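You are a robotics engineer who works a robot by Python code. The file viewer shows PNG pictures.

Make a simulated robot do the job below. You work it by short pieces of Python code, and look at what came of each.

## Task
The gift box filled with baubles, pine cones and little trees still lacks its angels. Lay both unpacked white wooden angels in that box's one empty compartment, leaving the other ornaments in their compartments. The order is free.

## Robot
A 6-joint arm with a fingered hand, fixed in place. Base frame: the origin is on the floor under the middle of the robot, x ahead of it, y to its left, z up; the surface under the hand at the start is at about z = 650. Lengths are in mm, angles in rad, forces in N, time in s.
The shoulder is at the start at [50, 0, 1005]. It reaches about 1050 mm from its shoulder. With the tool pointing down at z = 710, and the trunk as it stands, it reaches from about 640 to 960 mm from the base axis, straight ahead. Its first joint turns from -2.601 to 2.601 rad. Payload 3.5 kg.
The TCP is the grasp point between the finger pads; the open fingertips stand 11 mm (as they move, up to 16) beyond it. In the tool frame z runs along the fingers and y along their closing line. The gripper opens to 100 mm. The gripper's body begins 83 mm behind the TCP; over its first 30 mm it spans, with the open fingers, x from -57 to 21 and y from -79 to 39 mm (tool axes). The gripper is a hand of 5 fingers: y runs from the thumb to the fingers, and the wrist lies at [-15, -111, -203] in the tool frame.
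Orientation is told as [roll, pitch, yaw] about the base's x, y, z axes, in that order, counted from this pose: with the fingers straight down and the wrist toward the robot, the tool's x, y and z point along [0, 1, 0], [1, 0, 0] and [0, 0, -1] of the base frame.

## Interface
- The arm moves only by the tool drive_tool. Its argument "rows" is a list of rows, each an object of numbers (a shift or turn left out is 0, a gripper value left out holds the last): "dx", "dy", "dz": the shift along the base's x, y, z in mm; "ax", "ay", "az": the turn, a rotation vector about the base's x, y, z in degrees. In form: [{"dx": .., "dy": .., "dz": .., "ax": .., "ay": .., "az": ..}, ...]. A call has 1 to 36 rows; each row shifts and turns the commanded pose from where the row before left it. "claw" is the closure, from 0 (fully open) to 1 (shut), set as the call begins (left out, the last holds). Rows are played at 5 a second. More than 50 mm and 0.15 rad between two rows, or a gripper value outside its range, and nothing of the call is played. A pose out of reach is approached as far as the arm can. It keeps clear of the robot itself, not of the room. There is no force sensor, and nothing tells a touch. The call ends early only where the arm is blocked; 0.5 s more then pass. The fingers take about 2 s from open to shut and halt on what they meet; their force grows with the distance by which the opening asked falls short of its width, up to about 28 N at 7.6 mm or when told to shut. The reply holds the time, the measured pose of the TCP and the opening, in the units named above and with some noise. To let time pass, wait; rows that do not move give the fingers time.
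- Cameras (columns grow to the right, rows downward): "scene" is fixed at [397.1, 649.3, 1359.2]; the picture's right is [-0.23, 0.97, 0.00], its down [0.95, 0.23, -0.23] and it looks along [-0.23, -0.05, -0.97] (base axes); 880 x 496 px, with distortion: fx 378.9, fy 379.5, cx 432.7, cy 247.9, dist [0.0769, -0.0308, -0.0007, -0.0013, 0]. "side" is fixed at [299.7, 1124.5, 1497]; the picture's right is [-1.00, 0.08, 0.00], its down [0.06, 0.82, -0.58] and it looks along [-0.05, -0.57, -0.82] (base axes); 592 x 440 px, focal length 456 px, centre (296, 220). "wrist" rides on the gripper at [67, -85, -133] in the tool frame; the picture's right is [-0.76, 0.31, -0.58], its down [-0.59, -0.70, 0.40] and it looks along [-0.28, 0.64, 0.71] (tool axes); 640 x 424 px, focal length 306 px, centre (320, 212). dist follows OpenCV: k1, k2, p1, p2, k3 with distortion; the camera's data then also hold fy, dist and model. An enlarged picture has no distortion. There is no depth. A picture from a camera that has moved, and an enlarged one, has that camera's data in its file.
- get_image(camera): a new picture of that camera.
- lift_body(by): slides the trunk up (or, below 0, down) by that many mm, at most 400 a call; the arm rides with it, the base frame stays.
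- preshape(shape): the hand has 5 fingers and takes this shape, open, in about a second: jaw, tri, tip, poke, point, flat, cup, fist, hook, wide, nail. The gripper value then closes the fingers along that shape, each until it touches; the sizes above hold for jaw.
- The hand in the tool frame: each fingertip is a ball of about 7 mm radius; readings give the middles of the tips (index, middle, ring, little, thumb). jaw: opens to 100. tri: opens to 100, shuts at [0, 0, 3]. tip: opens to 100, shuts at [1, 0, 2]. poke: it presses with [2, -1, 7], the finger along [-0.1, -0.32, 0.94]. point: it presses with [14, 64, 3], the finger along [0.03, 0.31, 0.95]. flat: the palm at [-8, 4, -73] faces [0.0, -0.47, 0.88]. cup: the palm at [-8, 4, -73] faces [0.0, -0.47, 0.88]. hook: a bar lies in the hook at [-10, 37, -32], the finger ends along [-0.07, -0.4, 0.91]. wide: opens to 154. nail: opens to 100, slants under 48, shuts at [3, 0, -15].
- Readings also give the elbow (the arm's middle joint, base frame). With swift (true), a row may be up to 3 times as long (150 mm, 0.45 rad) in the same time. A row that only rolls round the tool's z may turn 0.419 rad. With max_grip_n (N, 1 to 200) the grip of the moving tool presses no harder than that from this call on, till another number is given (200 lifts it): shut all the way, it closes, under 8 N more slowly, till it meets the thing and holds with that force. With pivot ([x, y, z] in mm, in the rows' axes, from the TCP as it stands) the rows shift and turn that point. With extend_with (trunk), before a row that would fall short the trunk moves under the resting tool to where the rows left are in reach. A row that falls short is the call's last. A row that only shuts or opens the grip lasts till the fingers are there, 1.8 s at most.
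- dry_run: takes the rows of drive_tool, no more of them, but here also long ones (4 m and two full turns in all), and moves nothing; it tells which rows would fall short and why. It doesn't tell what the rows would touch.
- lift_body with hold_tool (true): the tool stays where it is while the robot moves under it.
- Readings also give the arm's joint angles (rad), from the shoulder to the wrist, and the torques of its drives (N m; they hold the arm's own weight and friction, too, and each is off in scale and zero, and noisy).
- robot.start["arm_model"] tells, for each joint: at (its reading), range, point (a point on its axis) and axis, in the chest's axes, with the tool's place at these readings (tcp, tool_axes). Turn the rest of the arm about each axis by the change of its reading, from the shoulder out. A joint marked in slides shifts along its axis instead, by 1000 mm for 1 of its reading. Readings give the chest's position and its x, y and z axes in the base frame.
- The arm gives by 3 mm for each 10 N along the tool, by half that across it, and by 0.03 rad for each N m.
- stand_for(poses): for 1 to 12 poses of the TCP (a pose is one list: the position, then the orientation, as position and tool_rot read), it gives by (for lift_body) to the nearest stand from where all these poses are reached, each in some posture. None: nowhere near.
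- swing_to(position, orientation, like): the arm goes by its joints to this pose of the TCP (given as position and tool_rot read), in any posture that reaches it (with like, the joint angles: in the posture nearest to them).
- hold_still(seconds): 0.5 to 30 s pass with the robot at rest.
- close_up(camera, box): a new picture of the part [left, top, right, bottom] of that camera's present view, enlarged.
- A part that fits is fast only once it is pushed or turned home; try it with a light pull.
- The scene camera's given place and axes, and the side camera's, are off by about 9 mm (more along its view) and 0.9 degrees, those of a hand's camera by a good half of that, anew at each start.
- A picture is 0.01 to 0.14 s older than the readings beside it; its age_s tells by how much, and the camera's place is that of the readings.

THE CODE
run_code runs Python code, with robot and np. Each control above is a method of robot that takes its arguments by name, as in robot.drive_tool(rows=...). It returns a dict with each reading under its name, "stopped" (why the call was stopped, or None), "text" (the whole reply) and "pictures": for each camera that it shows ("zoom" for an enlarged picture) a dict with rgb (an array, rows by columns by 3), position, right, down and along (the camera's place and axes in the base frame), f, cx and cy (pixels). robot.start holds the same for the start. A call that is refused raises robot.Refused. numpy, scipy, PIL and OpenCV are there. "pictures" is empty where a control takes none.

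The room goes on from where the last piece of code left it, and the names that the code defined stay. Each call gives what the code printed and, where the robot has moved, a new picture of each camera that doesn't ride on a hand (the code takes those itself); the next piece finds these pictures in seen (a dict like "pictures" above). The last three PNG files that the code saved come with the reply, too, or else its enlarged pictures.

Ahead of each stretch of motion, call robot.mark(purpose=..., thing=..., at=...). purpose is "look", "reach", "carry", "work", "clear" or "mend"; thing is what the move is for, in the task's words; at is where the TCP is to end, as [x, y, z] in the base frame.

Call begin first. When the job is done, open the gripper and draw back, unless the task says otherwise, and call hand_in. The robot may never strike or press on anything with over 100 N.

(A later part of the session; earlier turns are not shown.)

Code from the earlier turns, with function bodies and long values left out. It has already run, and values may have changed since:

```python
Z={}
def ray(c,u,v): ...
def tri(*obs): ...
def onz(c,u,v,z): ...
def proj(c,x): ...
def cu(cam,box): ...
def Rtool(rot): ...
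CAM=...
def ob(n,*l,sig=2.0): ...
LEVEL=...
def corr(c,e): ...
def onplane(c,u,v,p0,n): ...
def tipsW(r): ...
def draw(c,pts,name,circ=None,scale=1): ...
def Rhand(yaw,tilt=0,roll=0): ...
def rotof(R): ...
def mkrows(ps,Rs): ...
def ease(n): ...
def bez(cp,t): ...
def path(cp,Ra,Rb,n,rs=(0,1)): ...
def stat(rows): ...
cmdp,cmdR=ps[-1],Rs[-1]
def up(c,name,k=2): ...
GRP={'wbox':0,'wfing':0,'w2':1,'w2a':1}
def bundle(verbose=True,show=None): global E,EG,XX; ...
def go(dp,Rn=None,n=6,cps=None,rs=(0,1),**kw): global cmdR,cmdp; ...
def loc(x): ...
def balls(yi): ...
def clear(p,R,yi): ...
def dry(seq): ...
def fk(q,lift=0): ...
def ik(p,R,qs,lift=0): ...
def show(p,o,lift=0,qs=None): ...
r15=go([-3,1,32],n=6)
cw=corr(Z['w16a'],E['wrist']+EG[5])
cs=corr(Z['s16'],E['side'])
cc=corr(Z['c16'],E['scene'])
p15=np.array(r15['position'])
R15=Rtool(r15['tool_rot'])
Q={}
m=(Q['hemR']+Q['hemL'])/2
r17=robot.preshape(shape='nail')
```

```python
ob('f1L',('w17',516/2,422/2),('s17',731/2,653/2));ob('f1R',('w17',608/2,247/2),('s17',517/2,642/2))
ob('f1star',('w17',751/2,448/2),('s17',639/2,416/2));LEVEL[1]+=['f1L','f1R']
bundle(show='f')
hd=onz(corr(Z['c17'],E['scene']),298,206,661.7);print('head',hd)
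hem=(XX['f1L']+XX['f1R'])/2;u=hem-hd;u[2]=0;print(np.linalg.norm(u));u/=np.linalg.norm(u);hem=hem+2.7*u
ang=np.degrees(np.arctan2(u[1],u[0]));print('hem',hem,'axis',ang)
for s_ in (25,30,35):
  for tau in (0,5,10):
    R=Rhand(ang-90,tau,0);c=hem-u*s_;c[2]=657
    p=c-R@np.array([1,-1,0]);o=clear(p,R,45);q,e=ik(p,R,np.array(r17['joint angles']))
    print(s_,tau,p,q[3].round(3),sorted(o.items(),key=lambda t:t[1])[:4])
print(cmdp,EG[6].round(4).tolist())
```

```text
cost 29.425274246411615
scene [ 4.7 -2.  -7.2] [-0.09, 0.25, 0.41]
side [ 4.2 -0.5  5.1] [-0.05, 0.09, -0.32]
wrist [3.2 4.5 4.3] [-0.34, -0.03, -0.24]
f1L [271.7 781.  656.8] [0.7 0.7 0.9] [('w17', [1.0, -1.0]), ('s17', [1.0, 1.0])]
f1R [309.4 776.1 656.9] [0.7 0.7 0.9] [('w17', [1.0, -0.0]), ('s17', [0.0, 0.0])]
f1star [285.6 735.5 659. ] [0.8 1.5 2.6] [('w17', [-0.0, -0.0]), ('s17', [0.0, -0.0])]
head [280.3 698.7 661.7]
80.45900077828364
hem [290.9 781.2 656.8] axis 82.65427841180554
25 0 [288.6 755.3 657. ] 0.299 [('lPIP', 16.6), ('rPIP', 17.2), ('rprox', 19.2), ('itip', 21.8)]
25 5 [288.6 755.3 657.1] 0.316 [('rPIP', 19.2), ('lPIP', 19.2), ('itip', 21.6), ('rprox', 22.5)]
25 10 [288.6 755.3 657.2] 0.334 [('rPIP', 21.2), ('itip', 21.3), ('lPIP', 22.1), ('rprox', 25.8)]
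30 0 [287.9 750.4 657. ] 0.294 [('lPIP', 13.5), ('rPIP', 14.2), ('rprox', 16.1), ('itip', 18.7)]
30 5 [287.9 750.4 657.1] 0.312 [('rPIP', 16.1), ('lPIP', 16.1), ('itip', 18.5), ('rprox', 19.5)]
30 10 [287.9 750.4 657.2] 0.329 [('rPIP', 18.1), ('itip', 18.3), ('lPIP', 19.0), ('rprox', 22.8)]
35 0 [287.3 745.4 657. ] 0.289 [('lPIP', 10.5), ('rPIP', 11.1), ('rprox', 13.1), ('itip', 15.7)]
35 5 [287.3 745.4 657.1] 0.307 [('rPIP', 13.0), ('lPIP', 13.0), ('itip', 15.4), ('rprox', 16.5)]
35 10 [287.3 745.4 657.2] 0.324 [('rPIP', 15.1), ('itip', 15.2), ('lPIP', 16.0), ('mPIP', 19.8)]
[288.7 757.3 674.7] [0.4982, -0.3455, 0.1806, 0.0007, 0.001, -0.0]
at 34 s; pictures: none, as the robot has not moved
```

```python
robot.mark(purpose='mend',thing='first white wooden angel',at=[287.5,748.5,659])
r18=go([-2.3,-8.2,-4],Rhand(-7.4,0,0),n=7,claw=0.62)
T18=tipsW(r18);print(T18[0],T18[4])
Z['w18']=cu('wrist',[240,190,380,350]);CAM['w18']='wrist'
Z['s18']=cu('side',[240,265,330,340]);CAM['s18']='side'
Z['c18']=cu('scene',[440,245,550,335]);CAM['c18']='scene'
draw(corr(Z['w18'],E['wrist']),[T18[0],T18[4]],'a.png',7,scale=2)
draw(corr(Z['s18'],E['side']),[T18[0],T18[4]],'b.png',7,scale=2)
draw(corr(Z['c18'],E['scene']),[XX['B3']],'c.png')
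```

```text
(np.float64(1.8379170843656292), np.float64(0.7900787686859811))
t: 36.1
position: [286.8, 749.0, 670.0]
tool_rot: [-0.002, -0.002, -0.133]
gripper_width: 38.7
shape: nail
fingertips: [[1.9, 26.5, -14.5], [-8.2, -12.2, -32.0], [-24.3, -18.0, -39.7], [-33.5, -15.8, -47.1], [0.5, -26.7, -14.9]]
joint angles: [-1.403, 1.401, 0.0, 0.288, -0.654, -1.414, 1.646]
joint torques: [-1.16, 20.63, -0.12, -4.14, -0.58, -0.03, -0.11]
elbow: [158.6, 649.0, 892.8]
joints allow a turn about the tool's z of: [0.349, -2.967]
trunk travel left (down, up): [-500.0, 210.0]
chest position: [-1.2, 4.0, 1005.3]
chest axes: [[1.0, 0.0, 0.0015], [0.0, 1.0, -0.0023], [-0.0015, 0.0023, 1.0]]
[313.3 747.4 684.5] [260.4 753.1 684.8]
at 36 s; pictures: scene, side, a.png, b.png, c.png
```

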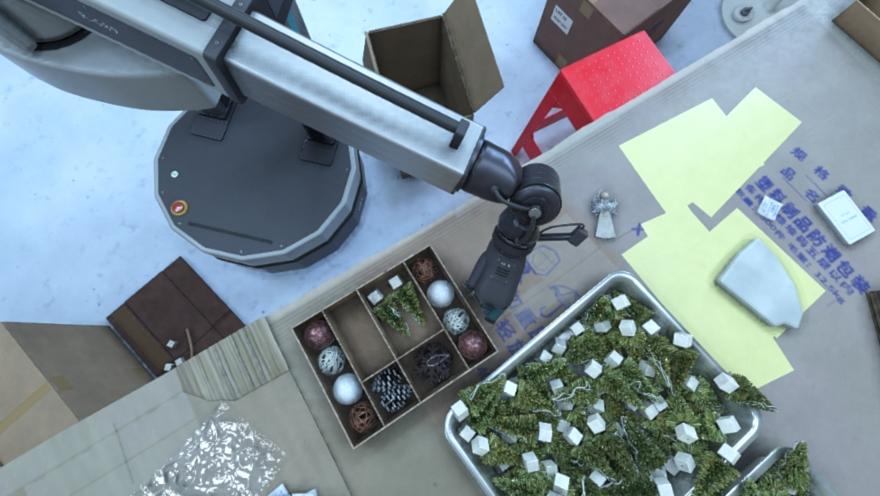

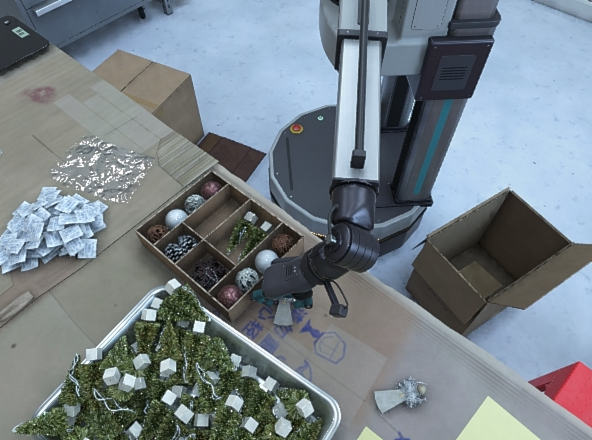

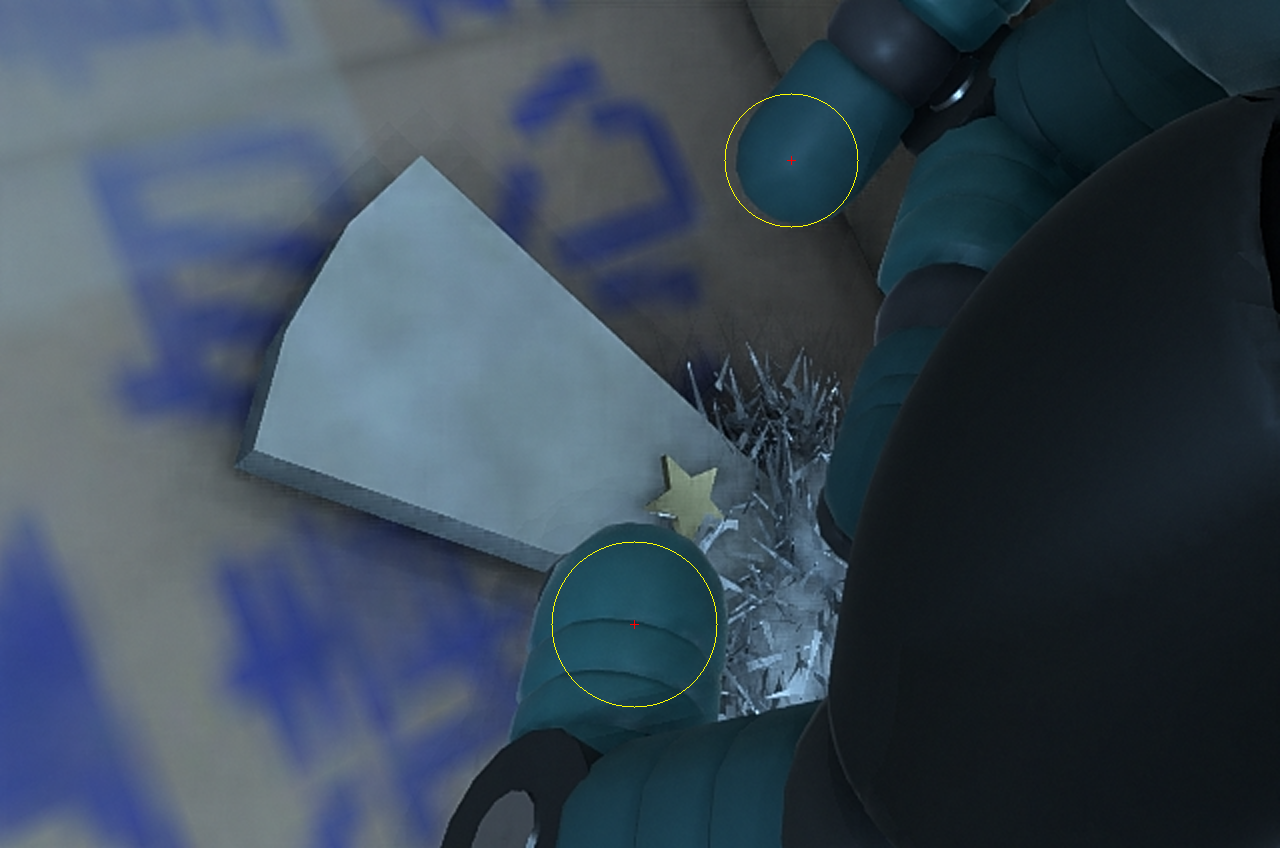

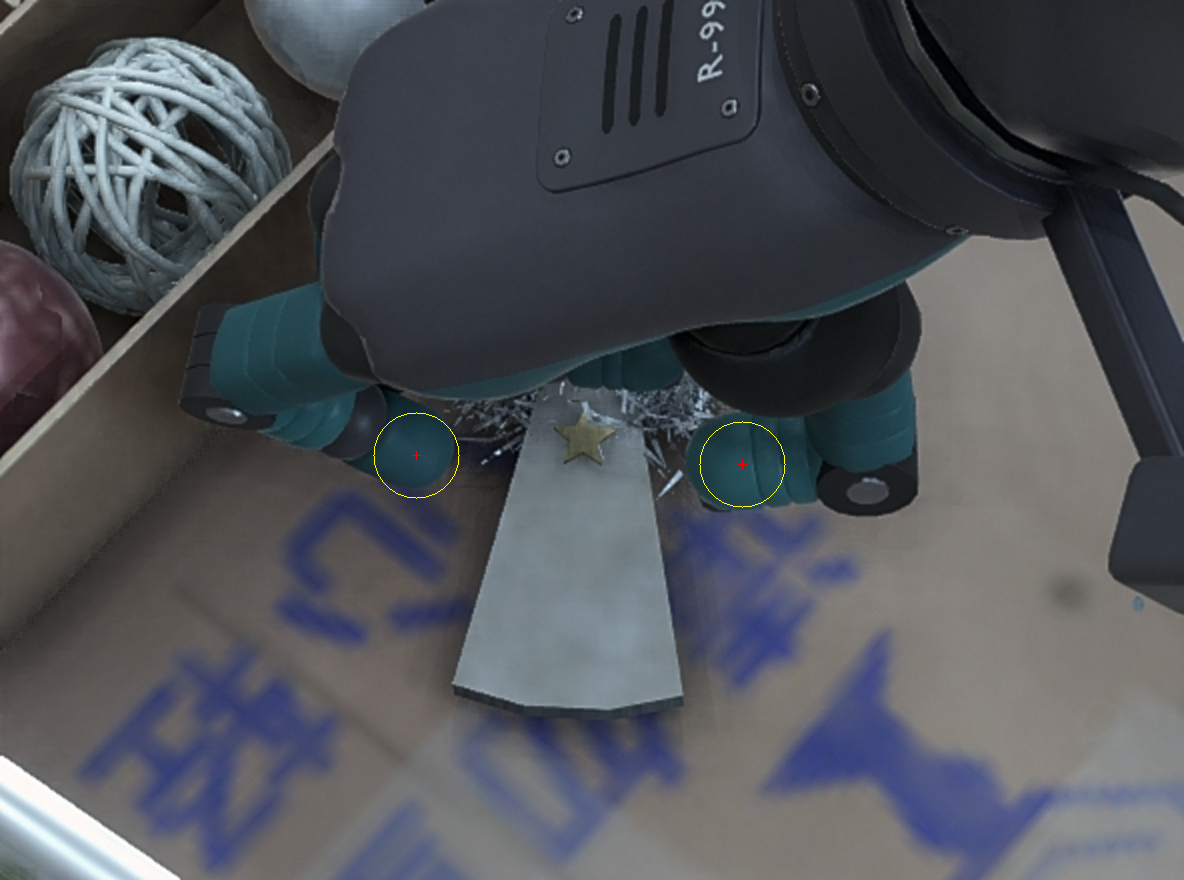

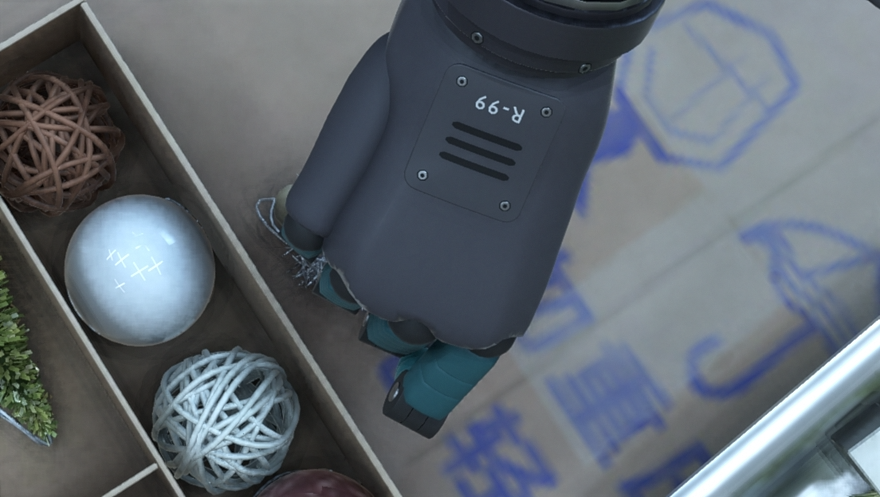

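```python
r19=go([0,-1,-27.3],n=5)
T19=tipsW(r19);print(T19[0],T19[4])
Z['w19']=cu('wrist',[240,190,380,350]);CAM['w19']='wrist'
Z['s19']=cu('side',[240,265,330,340]);CAM['s19']='side'
draw(corr(Z['w19'],E['wrist']),[T19[0],T19[4]],'a.png',7,scale=2)
draw(corr(Z['s19'],E['side']),[T19[0],T19[4]],'b.png',7,scale=2)
```

```text
(np.float64(7.430580015045961), np.float64(0.0))
t: 37.6
position: [288.0, 747.2, 644.6]
tool_rot: [-0.002, -0.002, -0.133]
gripper_width: 38.9
shape: nail
fingertips: [[1.9, 26.5, -14.5], [-8.2, -12.2, -32.0], [-24.4, -17.2, -42.0], [-33.5, -15.8, -47.1], [1.7, -26.0, -13.7]]
joint angles: [-1.403, 1.367, 0.0, 0.291, -0.658, -1.386, 1.667]
joint torques: [-0.78, 19.3, -1.19, -5.19, -0.49, 0.01, -0.08]
elbow: [159.6, 649.7, 869.1]
joints allow a turn about the tool's z of: [0.349, -2.793]
trunk travel left (down, up): [-500.0, 210.0]
chest position: [-1.3, 3.9, 1005.3]
chest axes: [[1.0, 0.0, 0.0016], [0.0, 1.0, -0.0022], [-0.0016, 0.0022, 1.0]]
[314.5 745.6 659.1] [262.4 752.4 658.2]
at 38 s; pictures: scene, side, a.png, b.png
```

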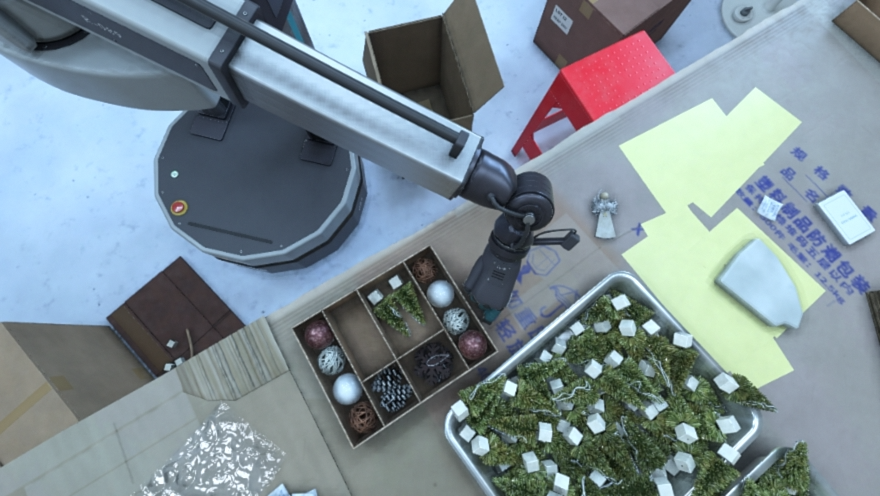

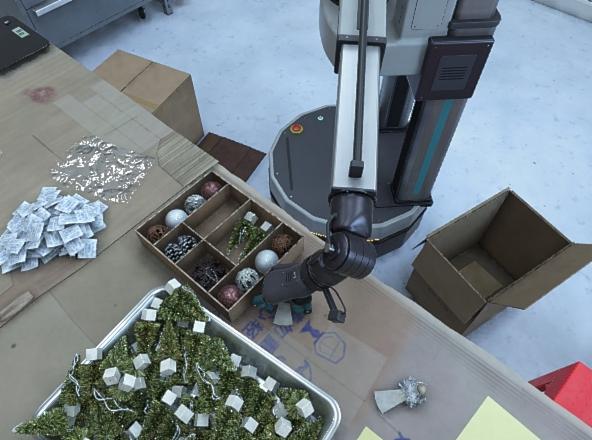

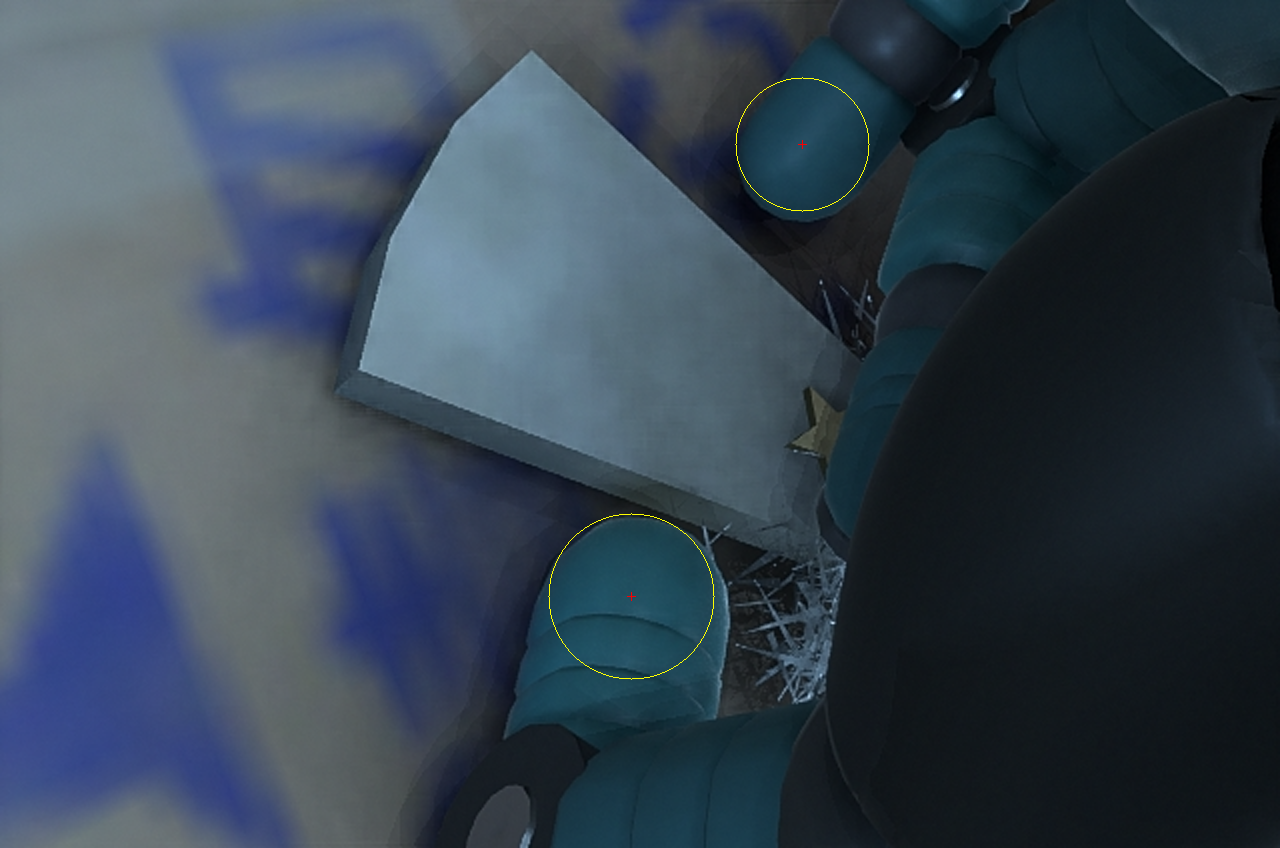

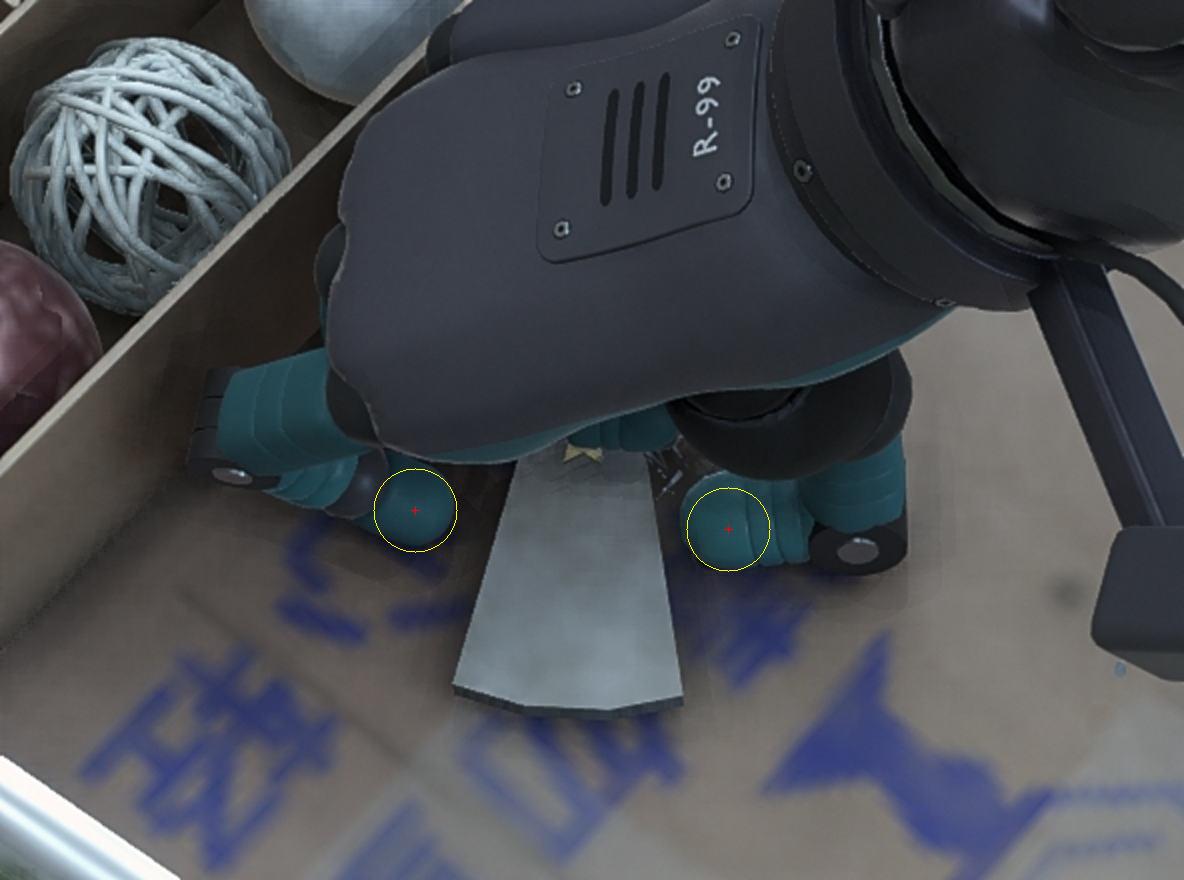

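```python
r=go([0,0,-2.5],n=1)
r20=robot.drive_tool(rows=[{}],claw=1,max_grip_n=5);print(r20['text'])
T20=tipsW(r20);print(T20[0],T20[4])
Z['w20']=cu('wrist',[240,190,380,350]);CAM['w20']='wrist'
Z['s20']=cu('side',[240,265,330,340]);CAM['s20']='side'
draw(corr(Z['w20'],E['wrist']),[T20[0],T20[4]],'a.png',7,scale=2)
draw(corr(Z['s20'],E['side']),[T20[0],T20[4]],'b.png',7,scale=2)
```

```text
(np.float64(2.5), np.float64(0.0))
t: 38.2
position: [288.3, 747.4, 644.3]
tool_rot: [0.0, -0.007, -0.134]
gripper_width: 37.9
shape: nail
fingertips: [[1.9, 26.5, -14.5], [-8.2, -12.2, -32.0], [-24.4, -17.2, -42.0], [-33.5, -15.8, -47.1], [1.5, -25.5, -15.1]]
joint angles: [-1.403, 1.365, 0.0, 0.293, -0.663, -1.386, 1.672]
joint torques: [-2.51, 14.7, -0.55, -3.91, 0.62, 0.21, -0.16]
elbow: [161.6, 645.6, 866.8]
joints allow a turn about the tool's z of: [0.349, -2.793]
trunk travel left (down, up): [-500.0, 210.0]
chest position: [-1.0, 1.7, 1005.3]
chest axes: [[1.0, -0.0001, 0.0017], [0.0001, 1.0, -0.0016], [-0.0017, 0.0016, 1.0]]
t: 38.9
position: [288.6, 746.5, 644.4]
tool_rot: [0.001, -0.008, -0.134]
gripper_width: 33.6
shape: nail
fingertips: [[1.6, 23.9, -13.9], [-8.2, -12.2, -32.0], [-24.4, -17.2, -42.0], [-33.5, -15.8, -47.1], [2.2, -21.4, -14.0]]
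joint angles: [-1.403, 1.365, 0.0, 0.293, -0.665, -1.386, 1.672]
joint torques: [-4.15, 14.39, -0.46, -3.4, 1.23, 0.34, -0.19]
elbow: [161.6, 650.7, 866.6]
joints allow a turn about the tool's z of: [0.349, -2.793]
trunk travel left (down, up): [-500.0, 210.0]
chest position: [-0.8, 1.7, 1005.2]
chest axes: [[1.0, -0.0002, 0.0016], [0.0002, 1.0, -0.0016], [-0.0016, 0.0016, 1.0]]
[312.4 744.9 658.5] [267.6 751.5 658.2]
at 39 s; pictures: scene, side, a.png, b.png
```

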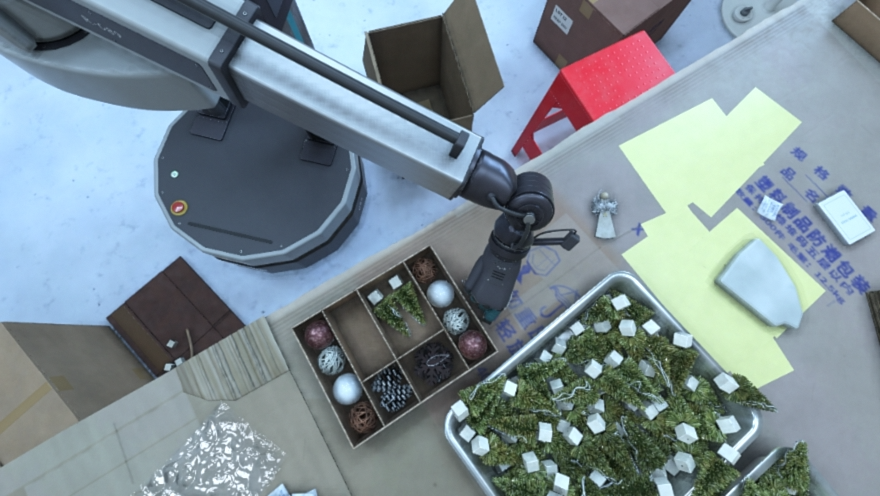

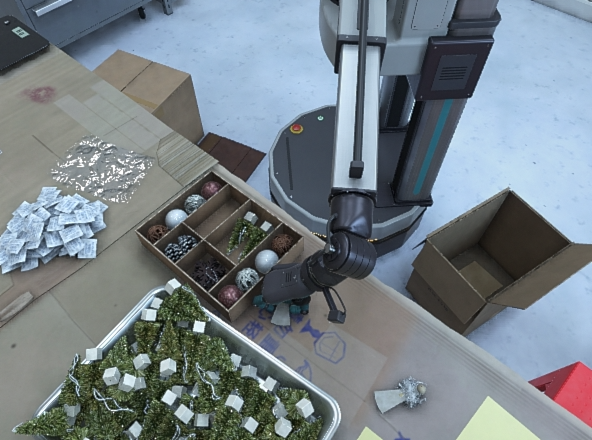

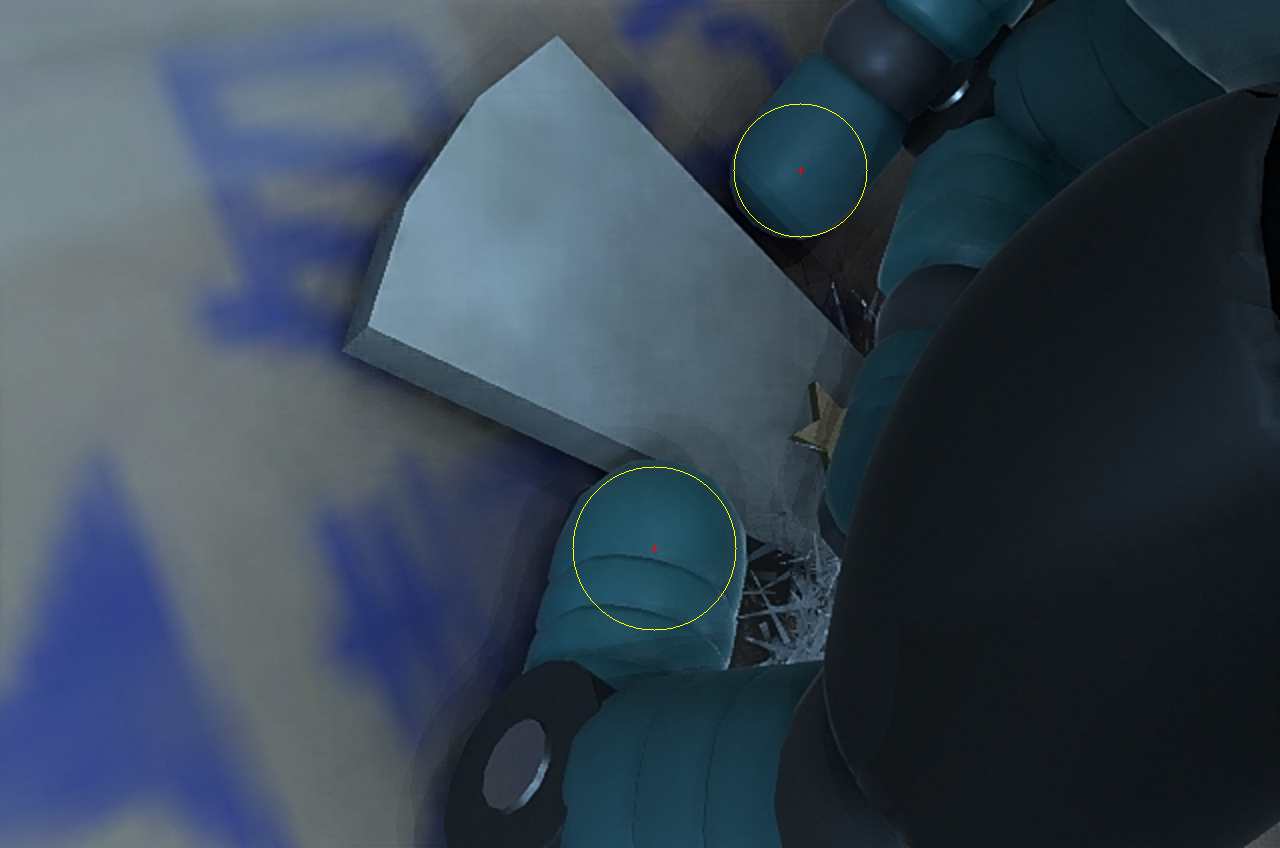

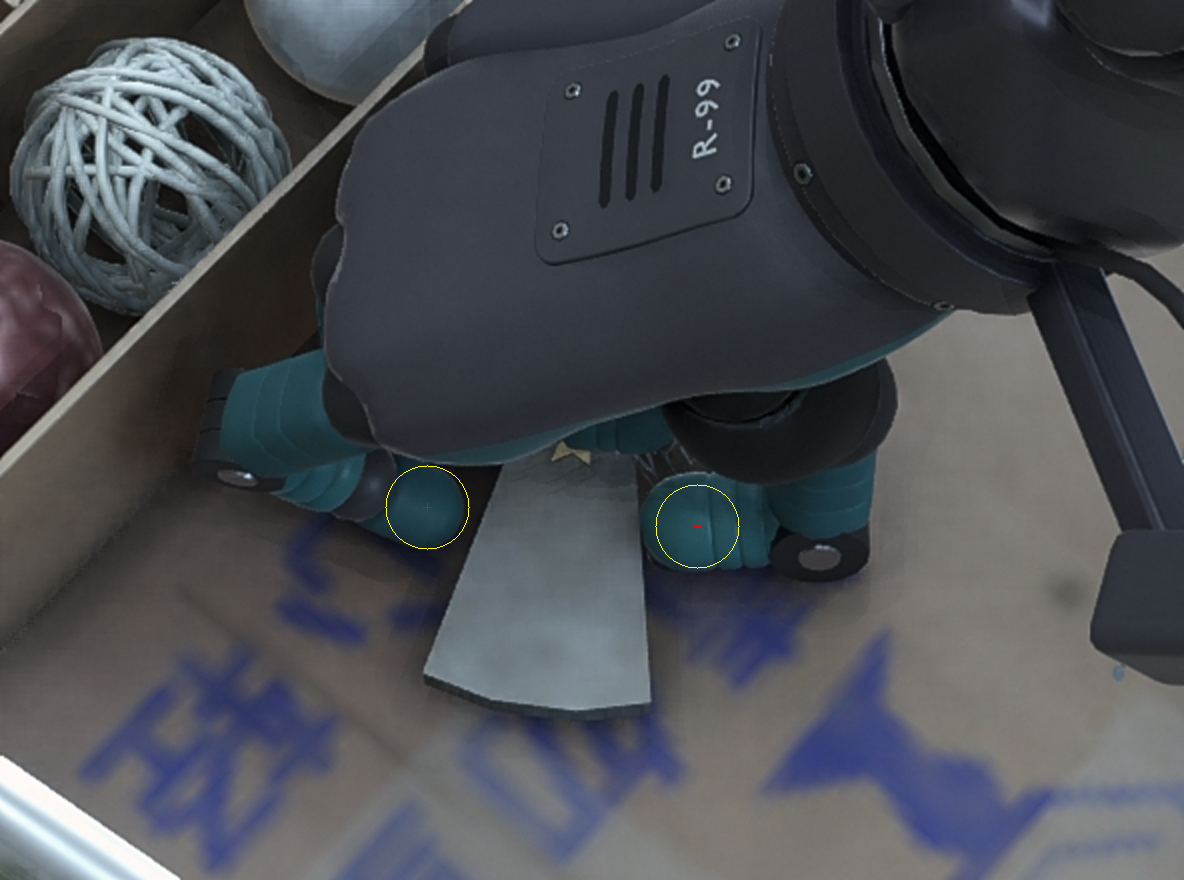

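```python
r21=robot.drive_tool(rows=[dict(dz=1.3),{},{},{},{}]);print(r21['text']);cmdp=cmdp+[0,0,1.3]
T21=tipsW(r21);print(T21[0],T21[4])
Z['w21']=cu('wrist',[240,190,380,350]);CAM['w21']='wrist'
Z['s21']=cu('side',[240,265,330,340]);CAM['s21']='side'
draw(corr(Z['w21'],E['wrist']),[],'a.png',7,scale=2)
draw(corr(Z['s21'],E['side']),[],'b.png',7,scale=2)
```

```text
t: 40.9
position: [287.4, 747.9, 643.4]
tool_rot: [0.0, -0.004, -0.133]
gripper_width: 24.4
shape: nail
fingertips: [[3.3, 19.7, -14.7], [-8.0, -16.3, -44.5], [-22.4, -18.9, -50.9], [-32.4, -17.2, -60.1], [3.0, -17.6, -15.5]]
joint angles: [-1.403, 1.365, 0.0, 0.291, -0.66, -1.386, 1.669]
joint torques: [-1.6, 17.59, -0.05, -5.41, 0.17, -0.3, -0.19]
elbow: [161.2, 648.7, 866.9]
joints allow a turn about the tool's z of: [0.349, -2.793]
trunk travel left (down, up): [-500.0, 210.0]
chest position: [-0.9, 2.2, 1005.2]
chest axes: [[1.0, 0.0, 0.0016], [0.0, 1.0, -0.0021], [-0.0016, 0.0021, 1.0]]
[307.3 748.6 658.2] [270.3 753.2 658.8]
at 41 s; pictures: scene, side, a.png, b.png
```

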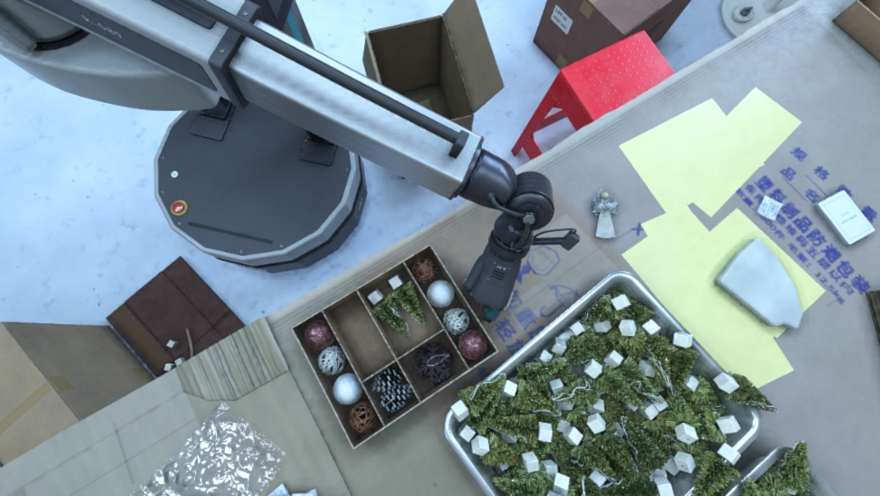

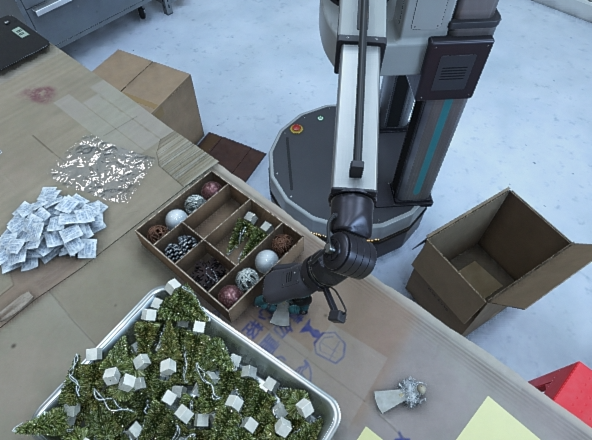

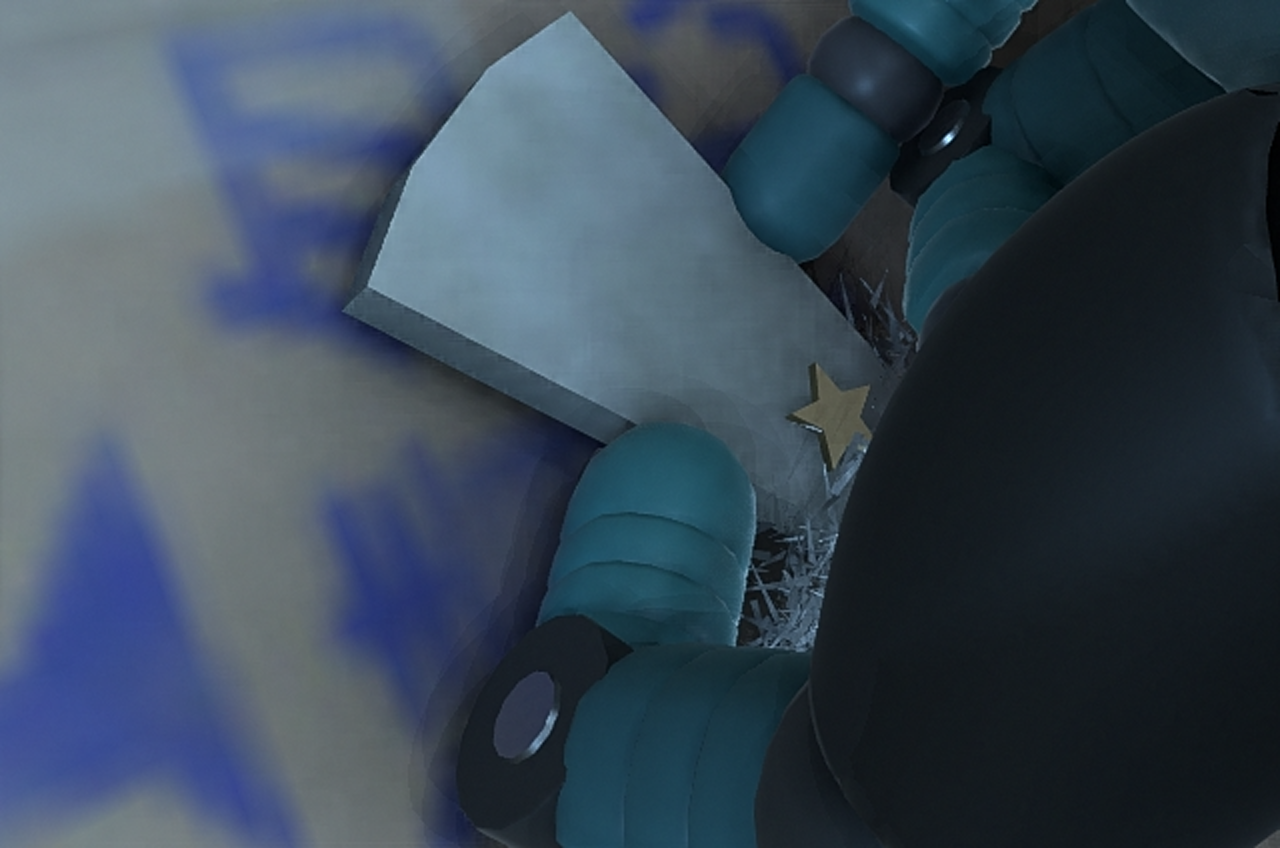

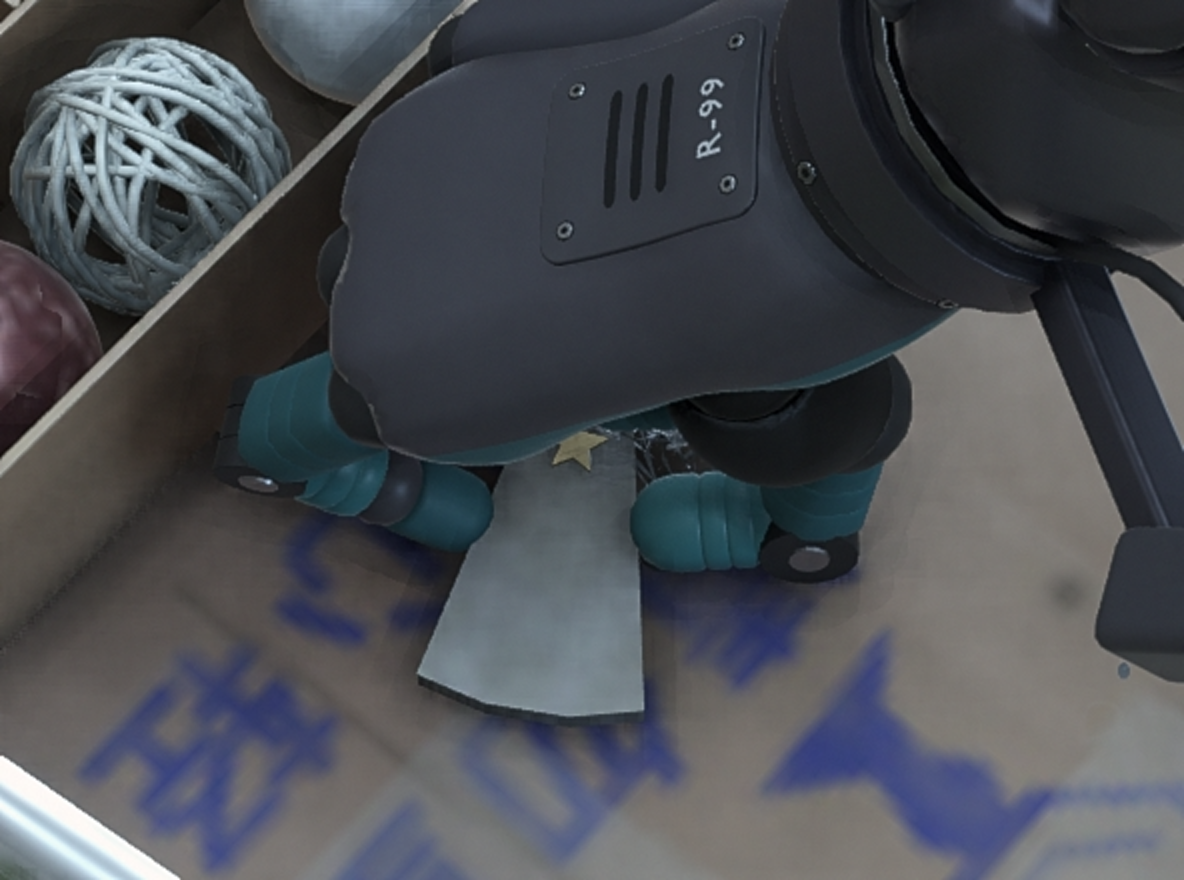

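```python
robot.mark(purpose='carry',thing='first white wooden angel',at=[416,534,702])
r22=robot.drive_tool(rows=[dict(dz=4)]+[dict(dz=8)]*4+[dict(dz=4)]);print(r22['text']);cmdp=cmdp+[0,0,40]
T22=tipsW(r22);print(T22[0],T22[4])
Z['w22']=cu('wrist',[240,190,380,350]);CAM['w22']='wrist'
Z['s22']=cu('side',[240,265,330,340]);CAM['s22']='side'
Z['c22']=cu('scene',[440,245,550,335]);CAM['c22']='scene'
draw(corr(Z['w22'],E['wrist']),[],'a.png',7,scale=2)
draw(corr(Z['s22'],E['side']),[],'b.png',7,scale=2)
draw(corr(Z['c22'],E['scene']),[],'c.png')
```

```text
t: 42.6
position: [286.8, 747.4, 681.4]
tool_rot: [-0.001, 0.001, -0.131]
gripper_width: 24.3
shape: nail
fingertips: [[3.7, 19.2, -14.1], [-7.9, -14.6, -42.6], [-22.8, -18.8, -50.0], [-31.9, -18.1, -57.3], [2.3, -18.1, -15.9]]
joint angles: [-1.403, 1.415, 0.0, 0.286, -0.653, -1.426, 1.639]
joint torques: [-0.66, 20.68, -0.4, -4.16, -0.62, 0.11, -0.12]
elbow: [158.0, 650.9, 902.7]
joints allow a turn about the tool's z of: [0.349, -2.967]
trunk travel left (down, up): [-500.0, 210.0]
chest position: [-1.2, 2.4, 1005.1]
chest axes: [[1.0, 0.0, 0.0015], [0.0, 1.0, -0.0023], [-0.0015, 0.0023, 1.0]]
[306.3 748.6 695.5] [269.2 752.1 697.3]
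at 43 s; pictures: scene, side, a.png, b.png, c.png
```

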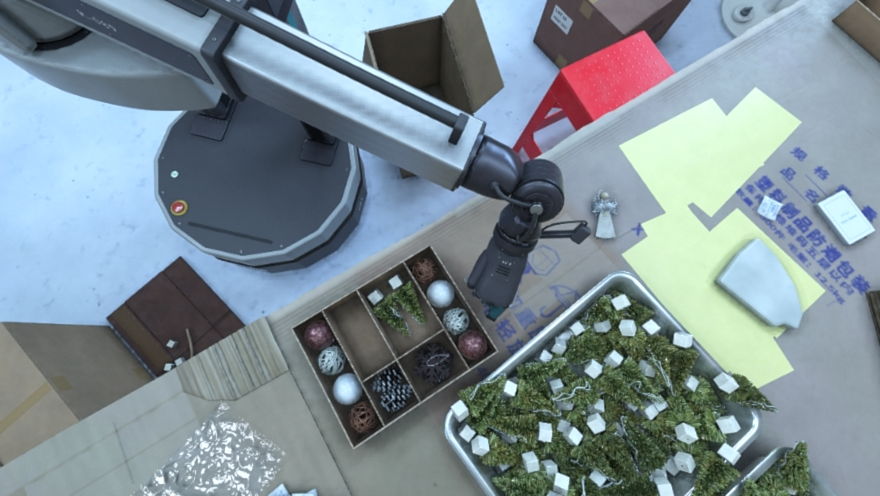

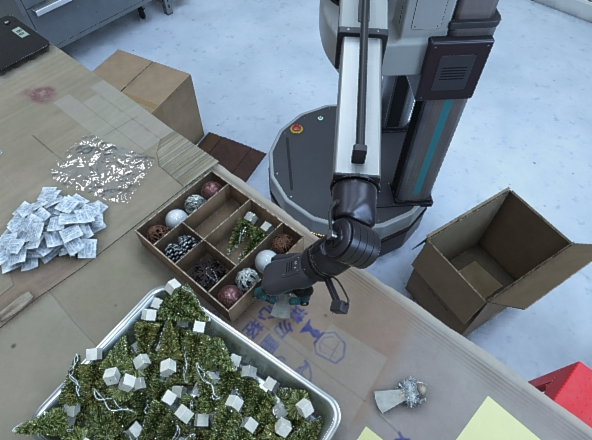

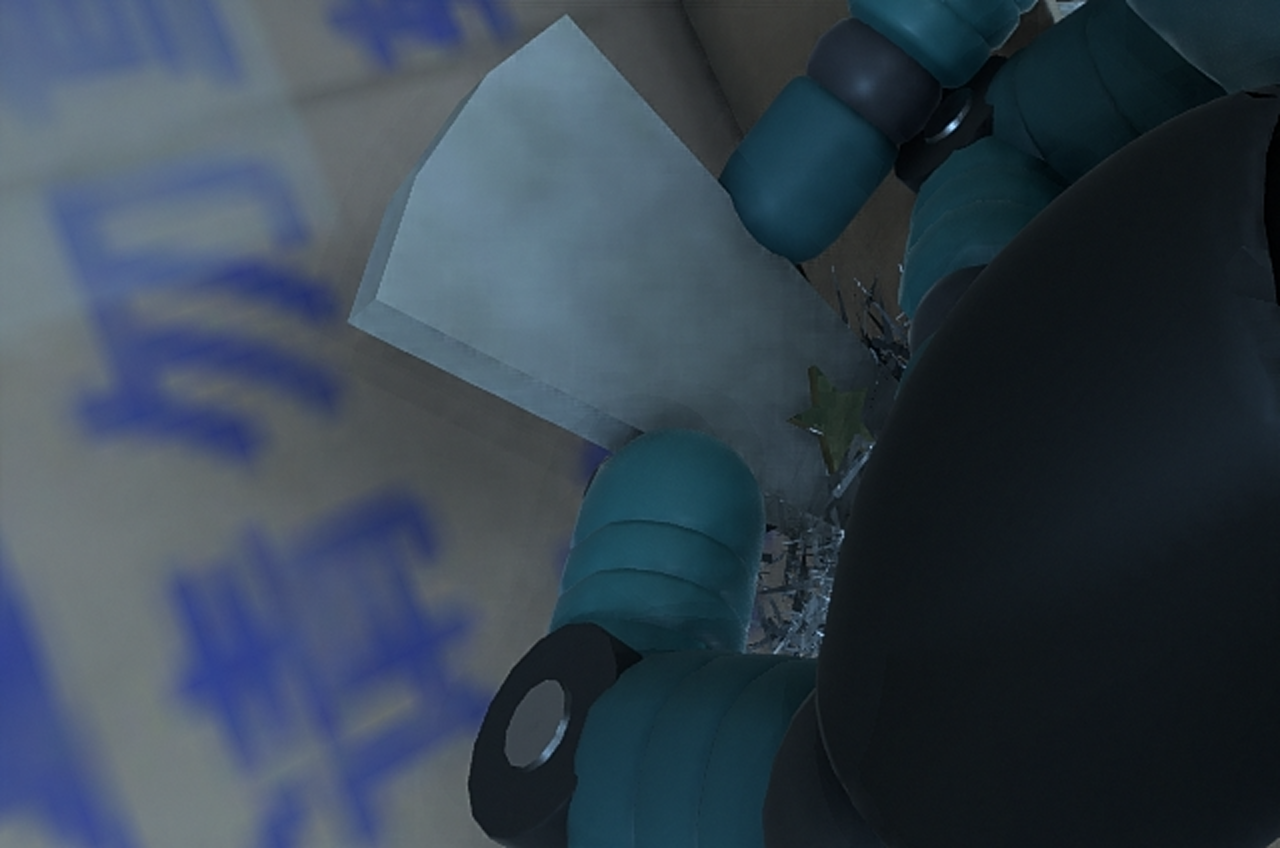

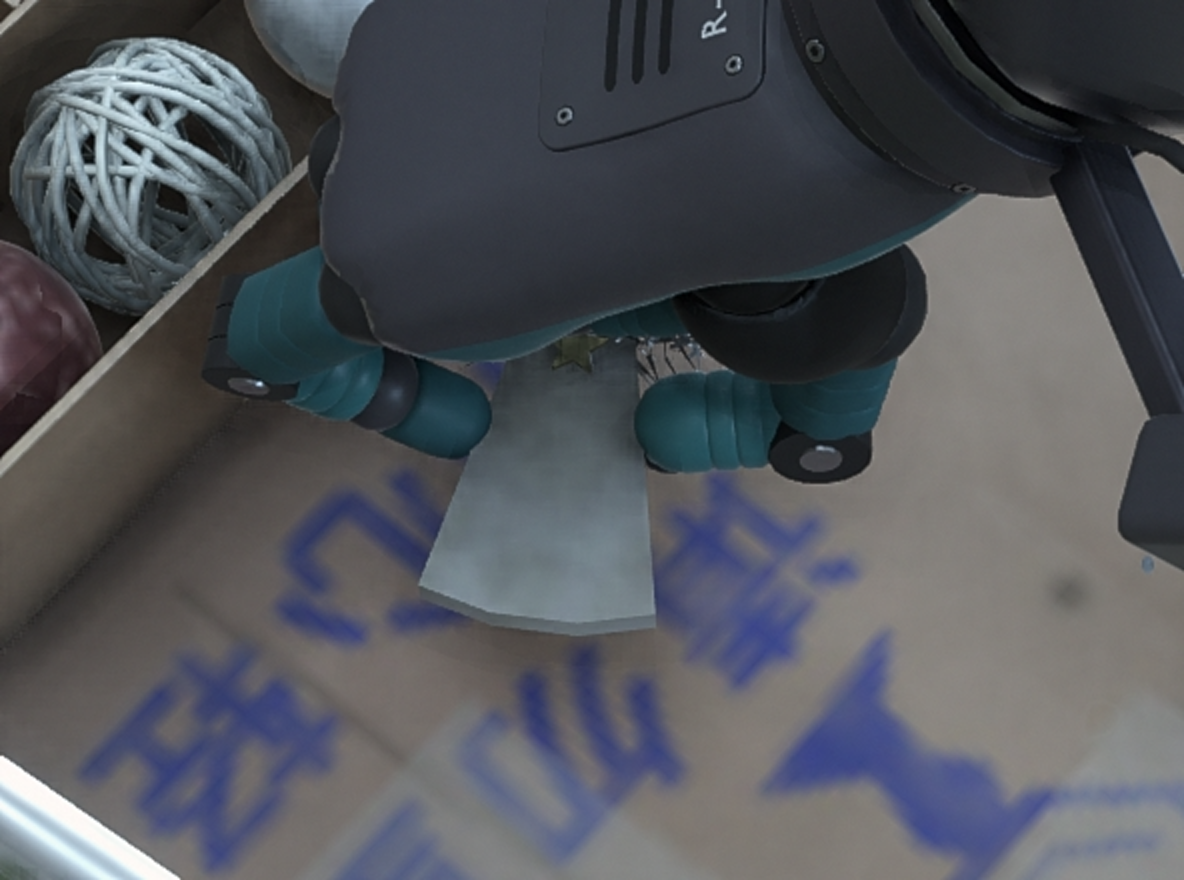

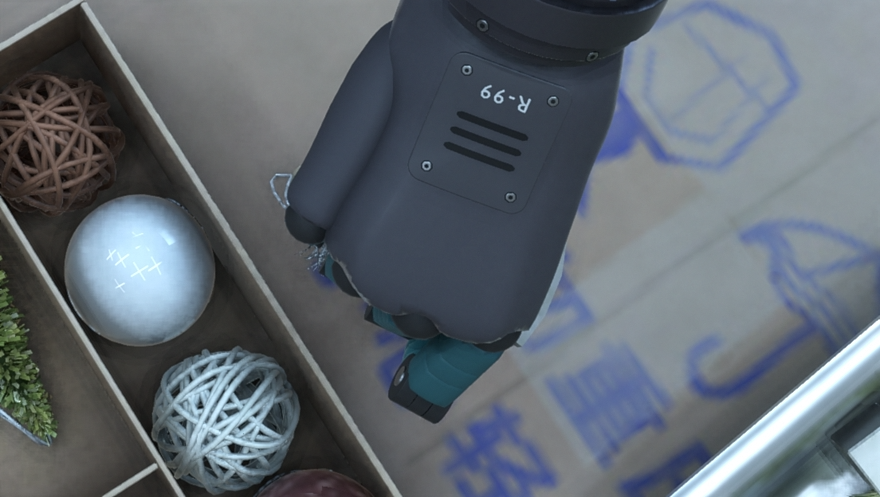

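```python
cw=corr(Z['w22'],E['wrist']+EG[6]);cs=corr(Z['s22'],E['side'])
p22=np.array(r22['position']);R22=Rtool(r22['tool_rot']);Q={}
for n,(a_,b_) in {'hemR':((568,15),(419,585)),'hemL':((376,299),(655,615)),'star':((833,417),(577,347)),'tIPpiv':((536,725),(820,457)),'ttip':((672,515),(683,422)),'itip':((790,197),(448,413)),'iDIP':((872,78),(385,388))}.items():
    x,e=tri((cw,a_[0]/2,a_[1]/2),(cs,b_[0]/2,b_[1]/2));Q[n]=R22.T@(x-p22);print(n,Q[n],e)
m=(Q['hemR']+Q['hemL'])/2;v=Q['hemR']-Q['hemL'];print('hem mid',m,'yaw from hem',np.degrees(np.arctan2(v[0],v[1])),'from star',np.degrees(np.arctan2((Q['star']-m)[1],-(Q['star']-m)[0])))
CC=[XX[k] for k in ['C1','C2','C3','C4']];print(CC)
```

```text
hemR [ 29.7  23.1 -13.4] [0.6, 0.6]
hemL [ 32.3 -14.6 -12. ] [0.4, 0.4]
star [-11.5   0.6 -16.6] [0.6, 0.6]
tIPpiv [  5.5 -39.7 -15.9] [0.3, 0.3]
ttip [  0.3 -17.3 -15.2] [0.4, 0.4]
itip [  0.5  20.7 -15.2] [0.7, 0.7]
iDIP [  2.1  30.3 -26.5] [0.6, 0.6]
hem mid [ 31.    4.2 -12.7] yaw from hem -3.820341267860581 from star -4.909741967462317
[array([392.6, 461.6, 706.1]), array([345.5, 507.9, 706. ]), array([443.1, 603.4, 706. ]), array([487.3, 558.9, 706. ])]
at 43 s; pictures: none, as the robot has not moved
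```

```python
Cc=np.mean(CC,axis=0);ua=np.array([np.cos(np.radians(45.2)),np.sin(np.radians(45.2)),0]);ul=np.array([-ua[1],ua[0],0])
Cc=Cc-0.6*ua;print('centre',Cc)
def trap(n,k=3):
    v=np.minimum(np.minimum(np.arange(1,n+1),np.arange(n,0,-1)),k+0.5)-0.5;return np.r_[0,np.cumsum(v)/v.sum()]
def plan(cp,o0,o1,n,lag=(0,0),tl=(0,1)):
    ts=ease(n);ps=[bez(cp,t) for t in ts]
    w=np.r_[np.zeros(lag[0]),trap(n-lag[0]-lag[1]),np.ones(lag[1])]
    w2=np.clip((np.linspace(0,1,n+1)-tl[0])/(tl[1]-tl[0]),0,1);w2=3*w2**2-2*w2**3
    Rs=[Rhand(o0[0]+(o1[0]-o0[0])*a,o0[1]+(o1[1]-o0[1])*b,o0[2]+(o1[2]-o0[2])*b) for a,b in zip(w,w2)]
    return ps,Rs
def play(ps,Rs,**kw):
    global cmdp,cmdR
    rows=mkrows(ps,Rs);print(stat(rows));r=robot.drive_tool(rows=rows,**kw);print(r['text']);cmdp,cmdR=ps[-1],Rs[-1];return r
o1=(139.7,-22,6);Rp=Rhand(*o1)
pin=Cc+ua*2.5;pin[2]=713.5
pp1=pin-Rp@np.array([1.5,1.9,-15]);print('TCP',pp1,'head',pp1+Rp@np.array([-48.8,-1.8,-17])-Cc,'hem',pp1+Rp@np.array([33.7,4.4,-9.6])-Cc)
for nm,t in (('head',[-48.8,-1.8,-17]),('hem',[33.7,4.4,-9.6])):
    x=pp1+Rp@np.array(t)-Cc;print(nm,x@ua,x@ul,x[2])
OFF=p22-cmdp;print('OFF',OFF)
end=pp1+[0,0,25]-OFF
ps,Rs=plan([cmdp,cmdp+[0,0,105],end+[-20,35,60],end],(-7.4,0,0),o1,26,lag=(3,1),tl=(0.45,1))
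print(np.array(ps)[::3]);print(stat(mkrows(ps,Rs)));print(robot.dry_run(rows=mkrows(ps,Rs)+[dict(dz=-26)])['text'])
```

```text
centre [416.7 532.5 706.1]
TCP [418.3 528.9 699.3] head [36.6 34.4 -9.1] hem [-21.3 -20.5  14.2]
head 50.168517440229124 -1.7207722919905697 -9.059939909197851
hem -29.5328630562943 0.7127371008300281 14.20415214236209
OFF [ 0.4 -0.7 -0.8]
[[286.4 748.1 682.2]
 [287.4 746.4 699. ]
 [294.  735.5 724.4]
 [310.1 709.  748.3]
 [335.1 667.7 763.2]
 [363.9 620.1 766.1]
 [389.5 577.5 758.2]
 [407.  548.1 744.2]
 [415.7 533.4 730.7]]
(np.float64(18.738194233348732), np.float64(7.995977717535369))
would fall short: row 22, 23, 24, 25 (row 22: the arm would meet the robot's body; short by 9.0 mm and 0.14 rad; the last pose is in reach with the trunk moved by 150.0 mm; with extend_with the robot looks for a place from which the rows are in reach)
fingertips at the last pose, as now bent (base frame): [[404.0, 544.0, 711.0], [442.0, 539.0, 736.0], [456.0, 550.0, 738.0], [461.0, 559.0, 741.0], [434.0, 521.0, 716.0]]
at 43 s; pictures: scene, side
```

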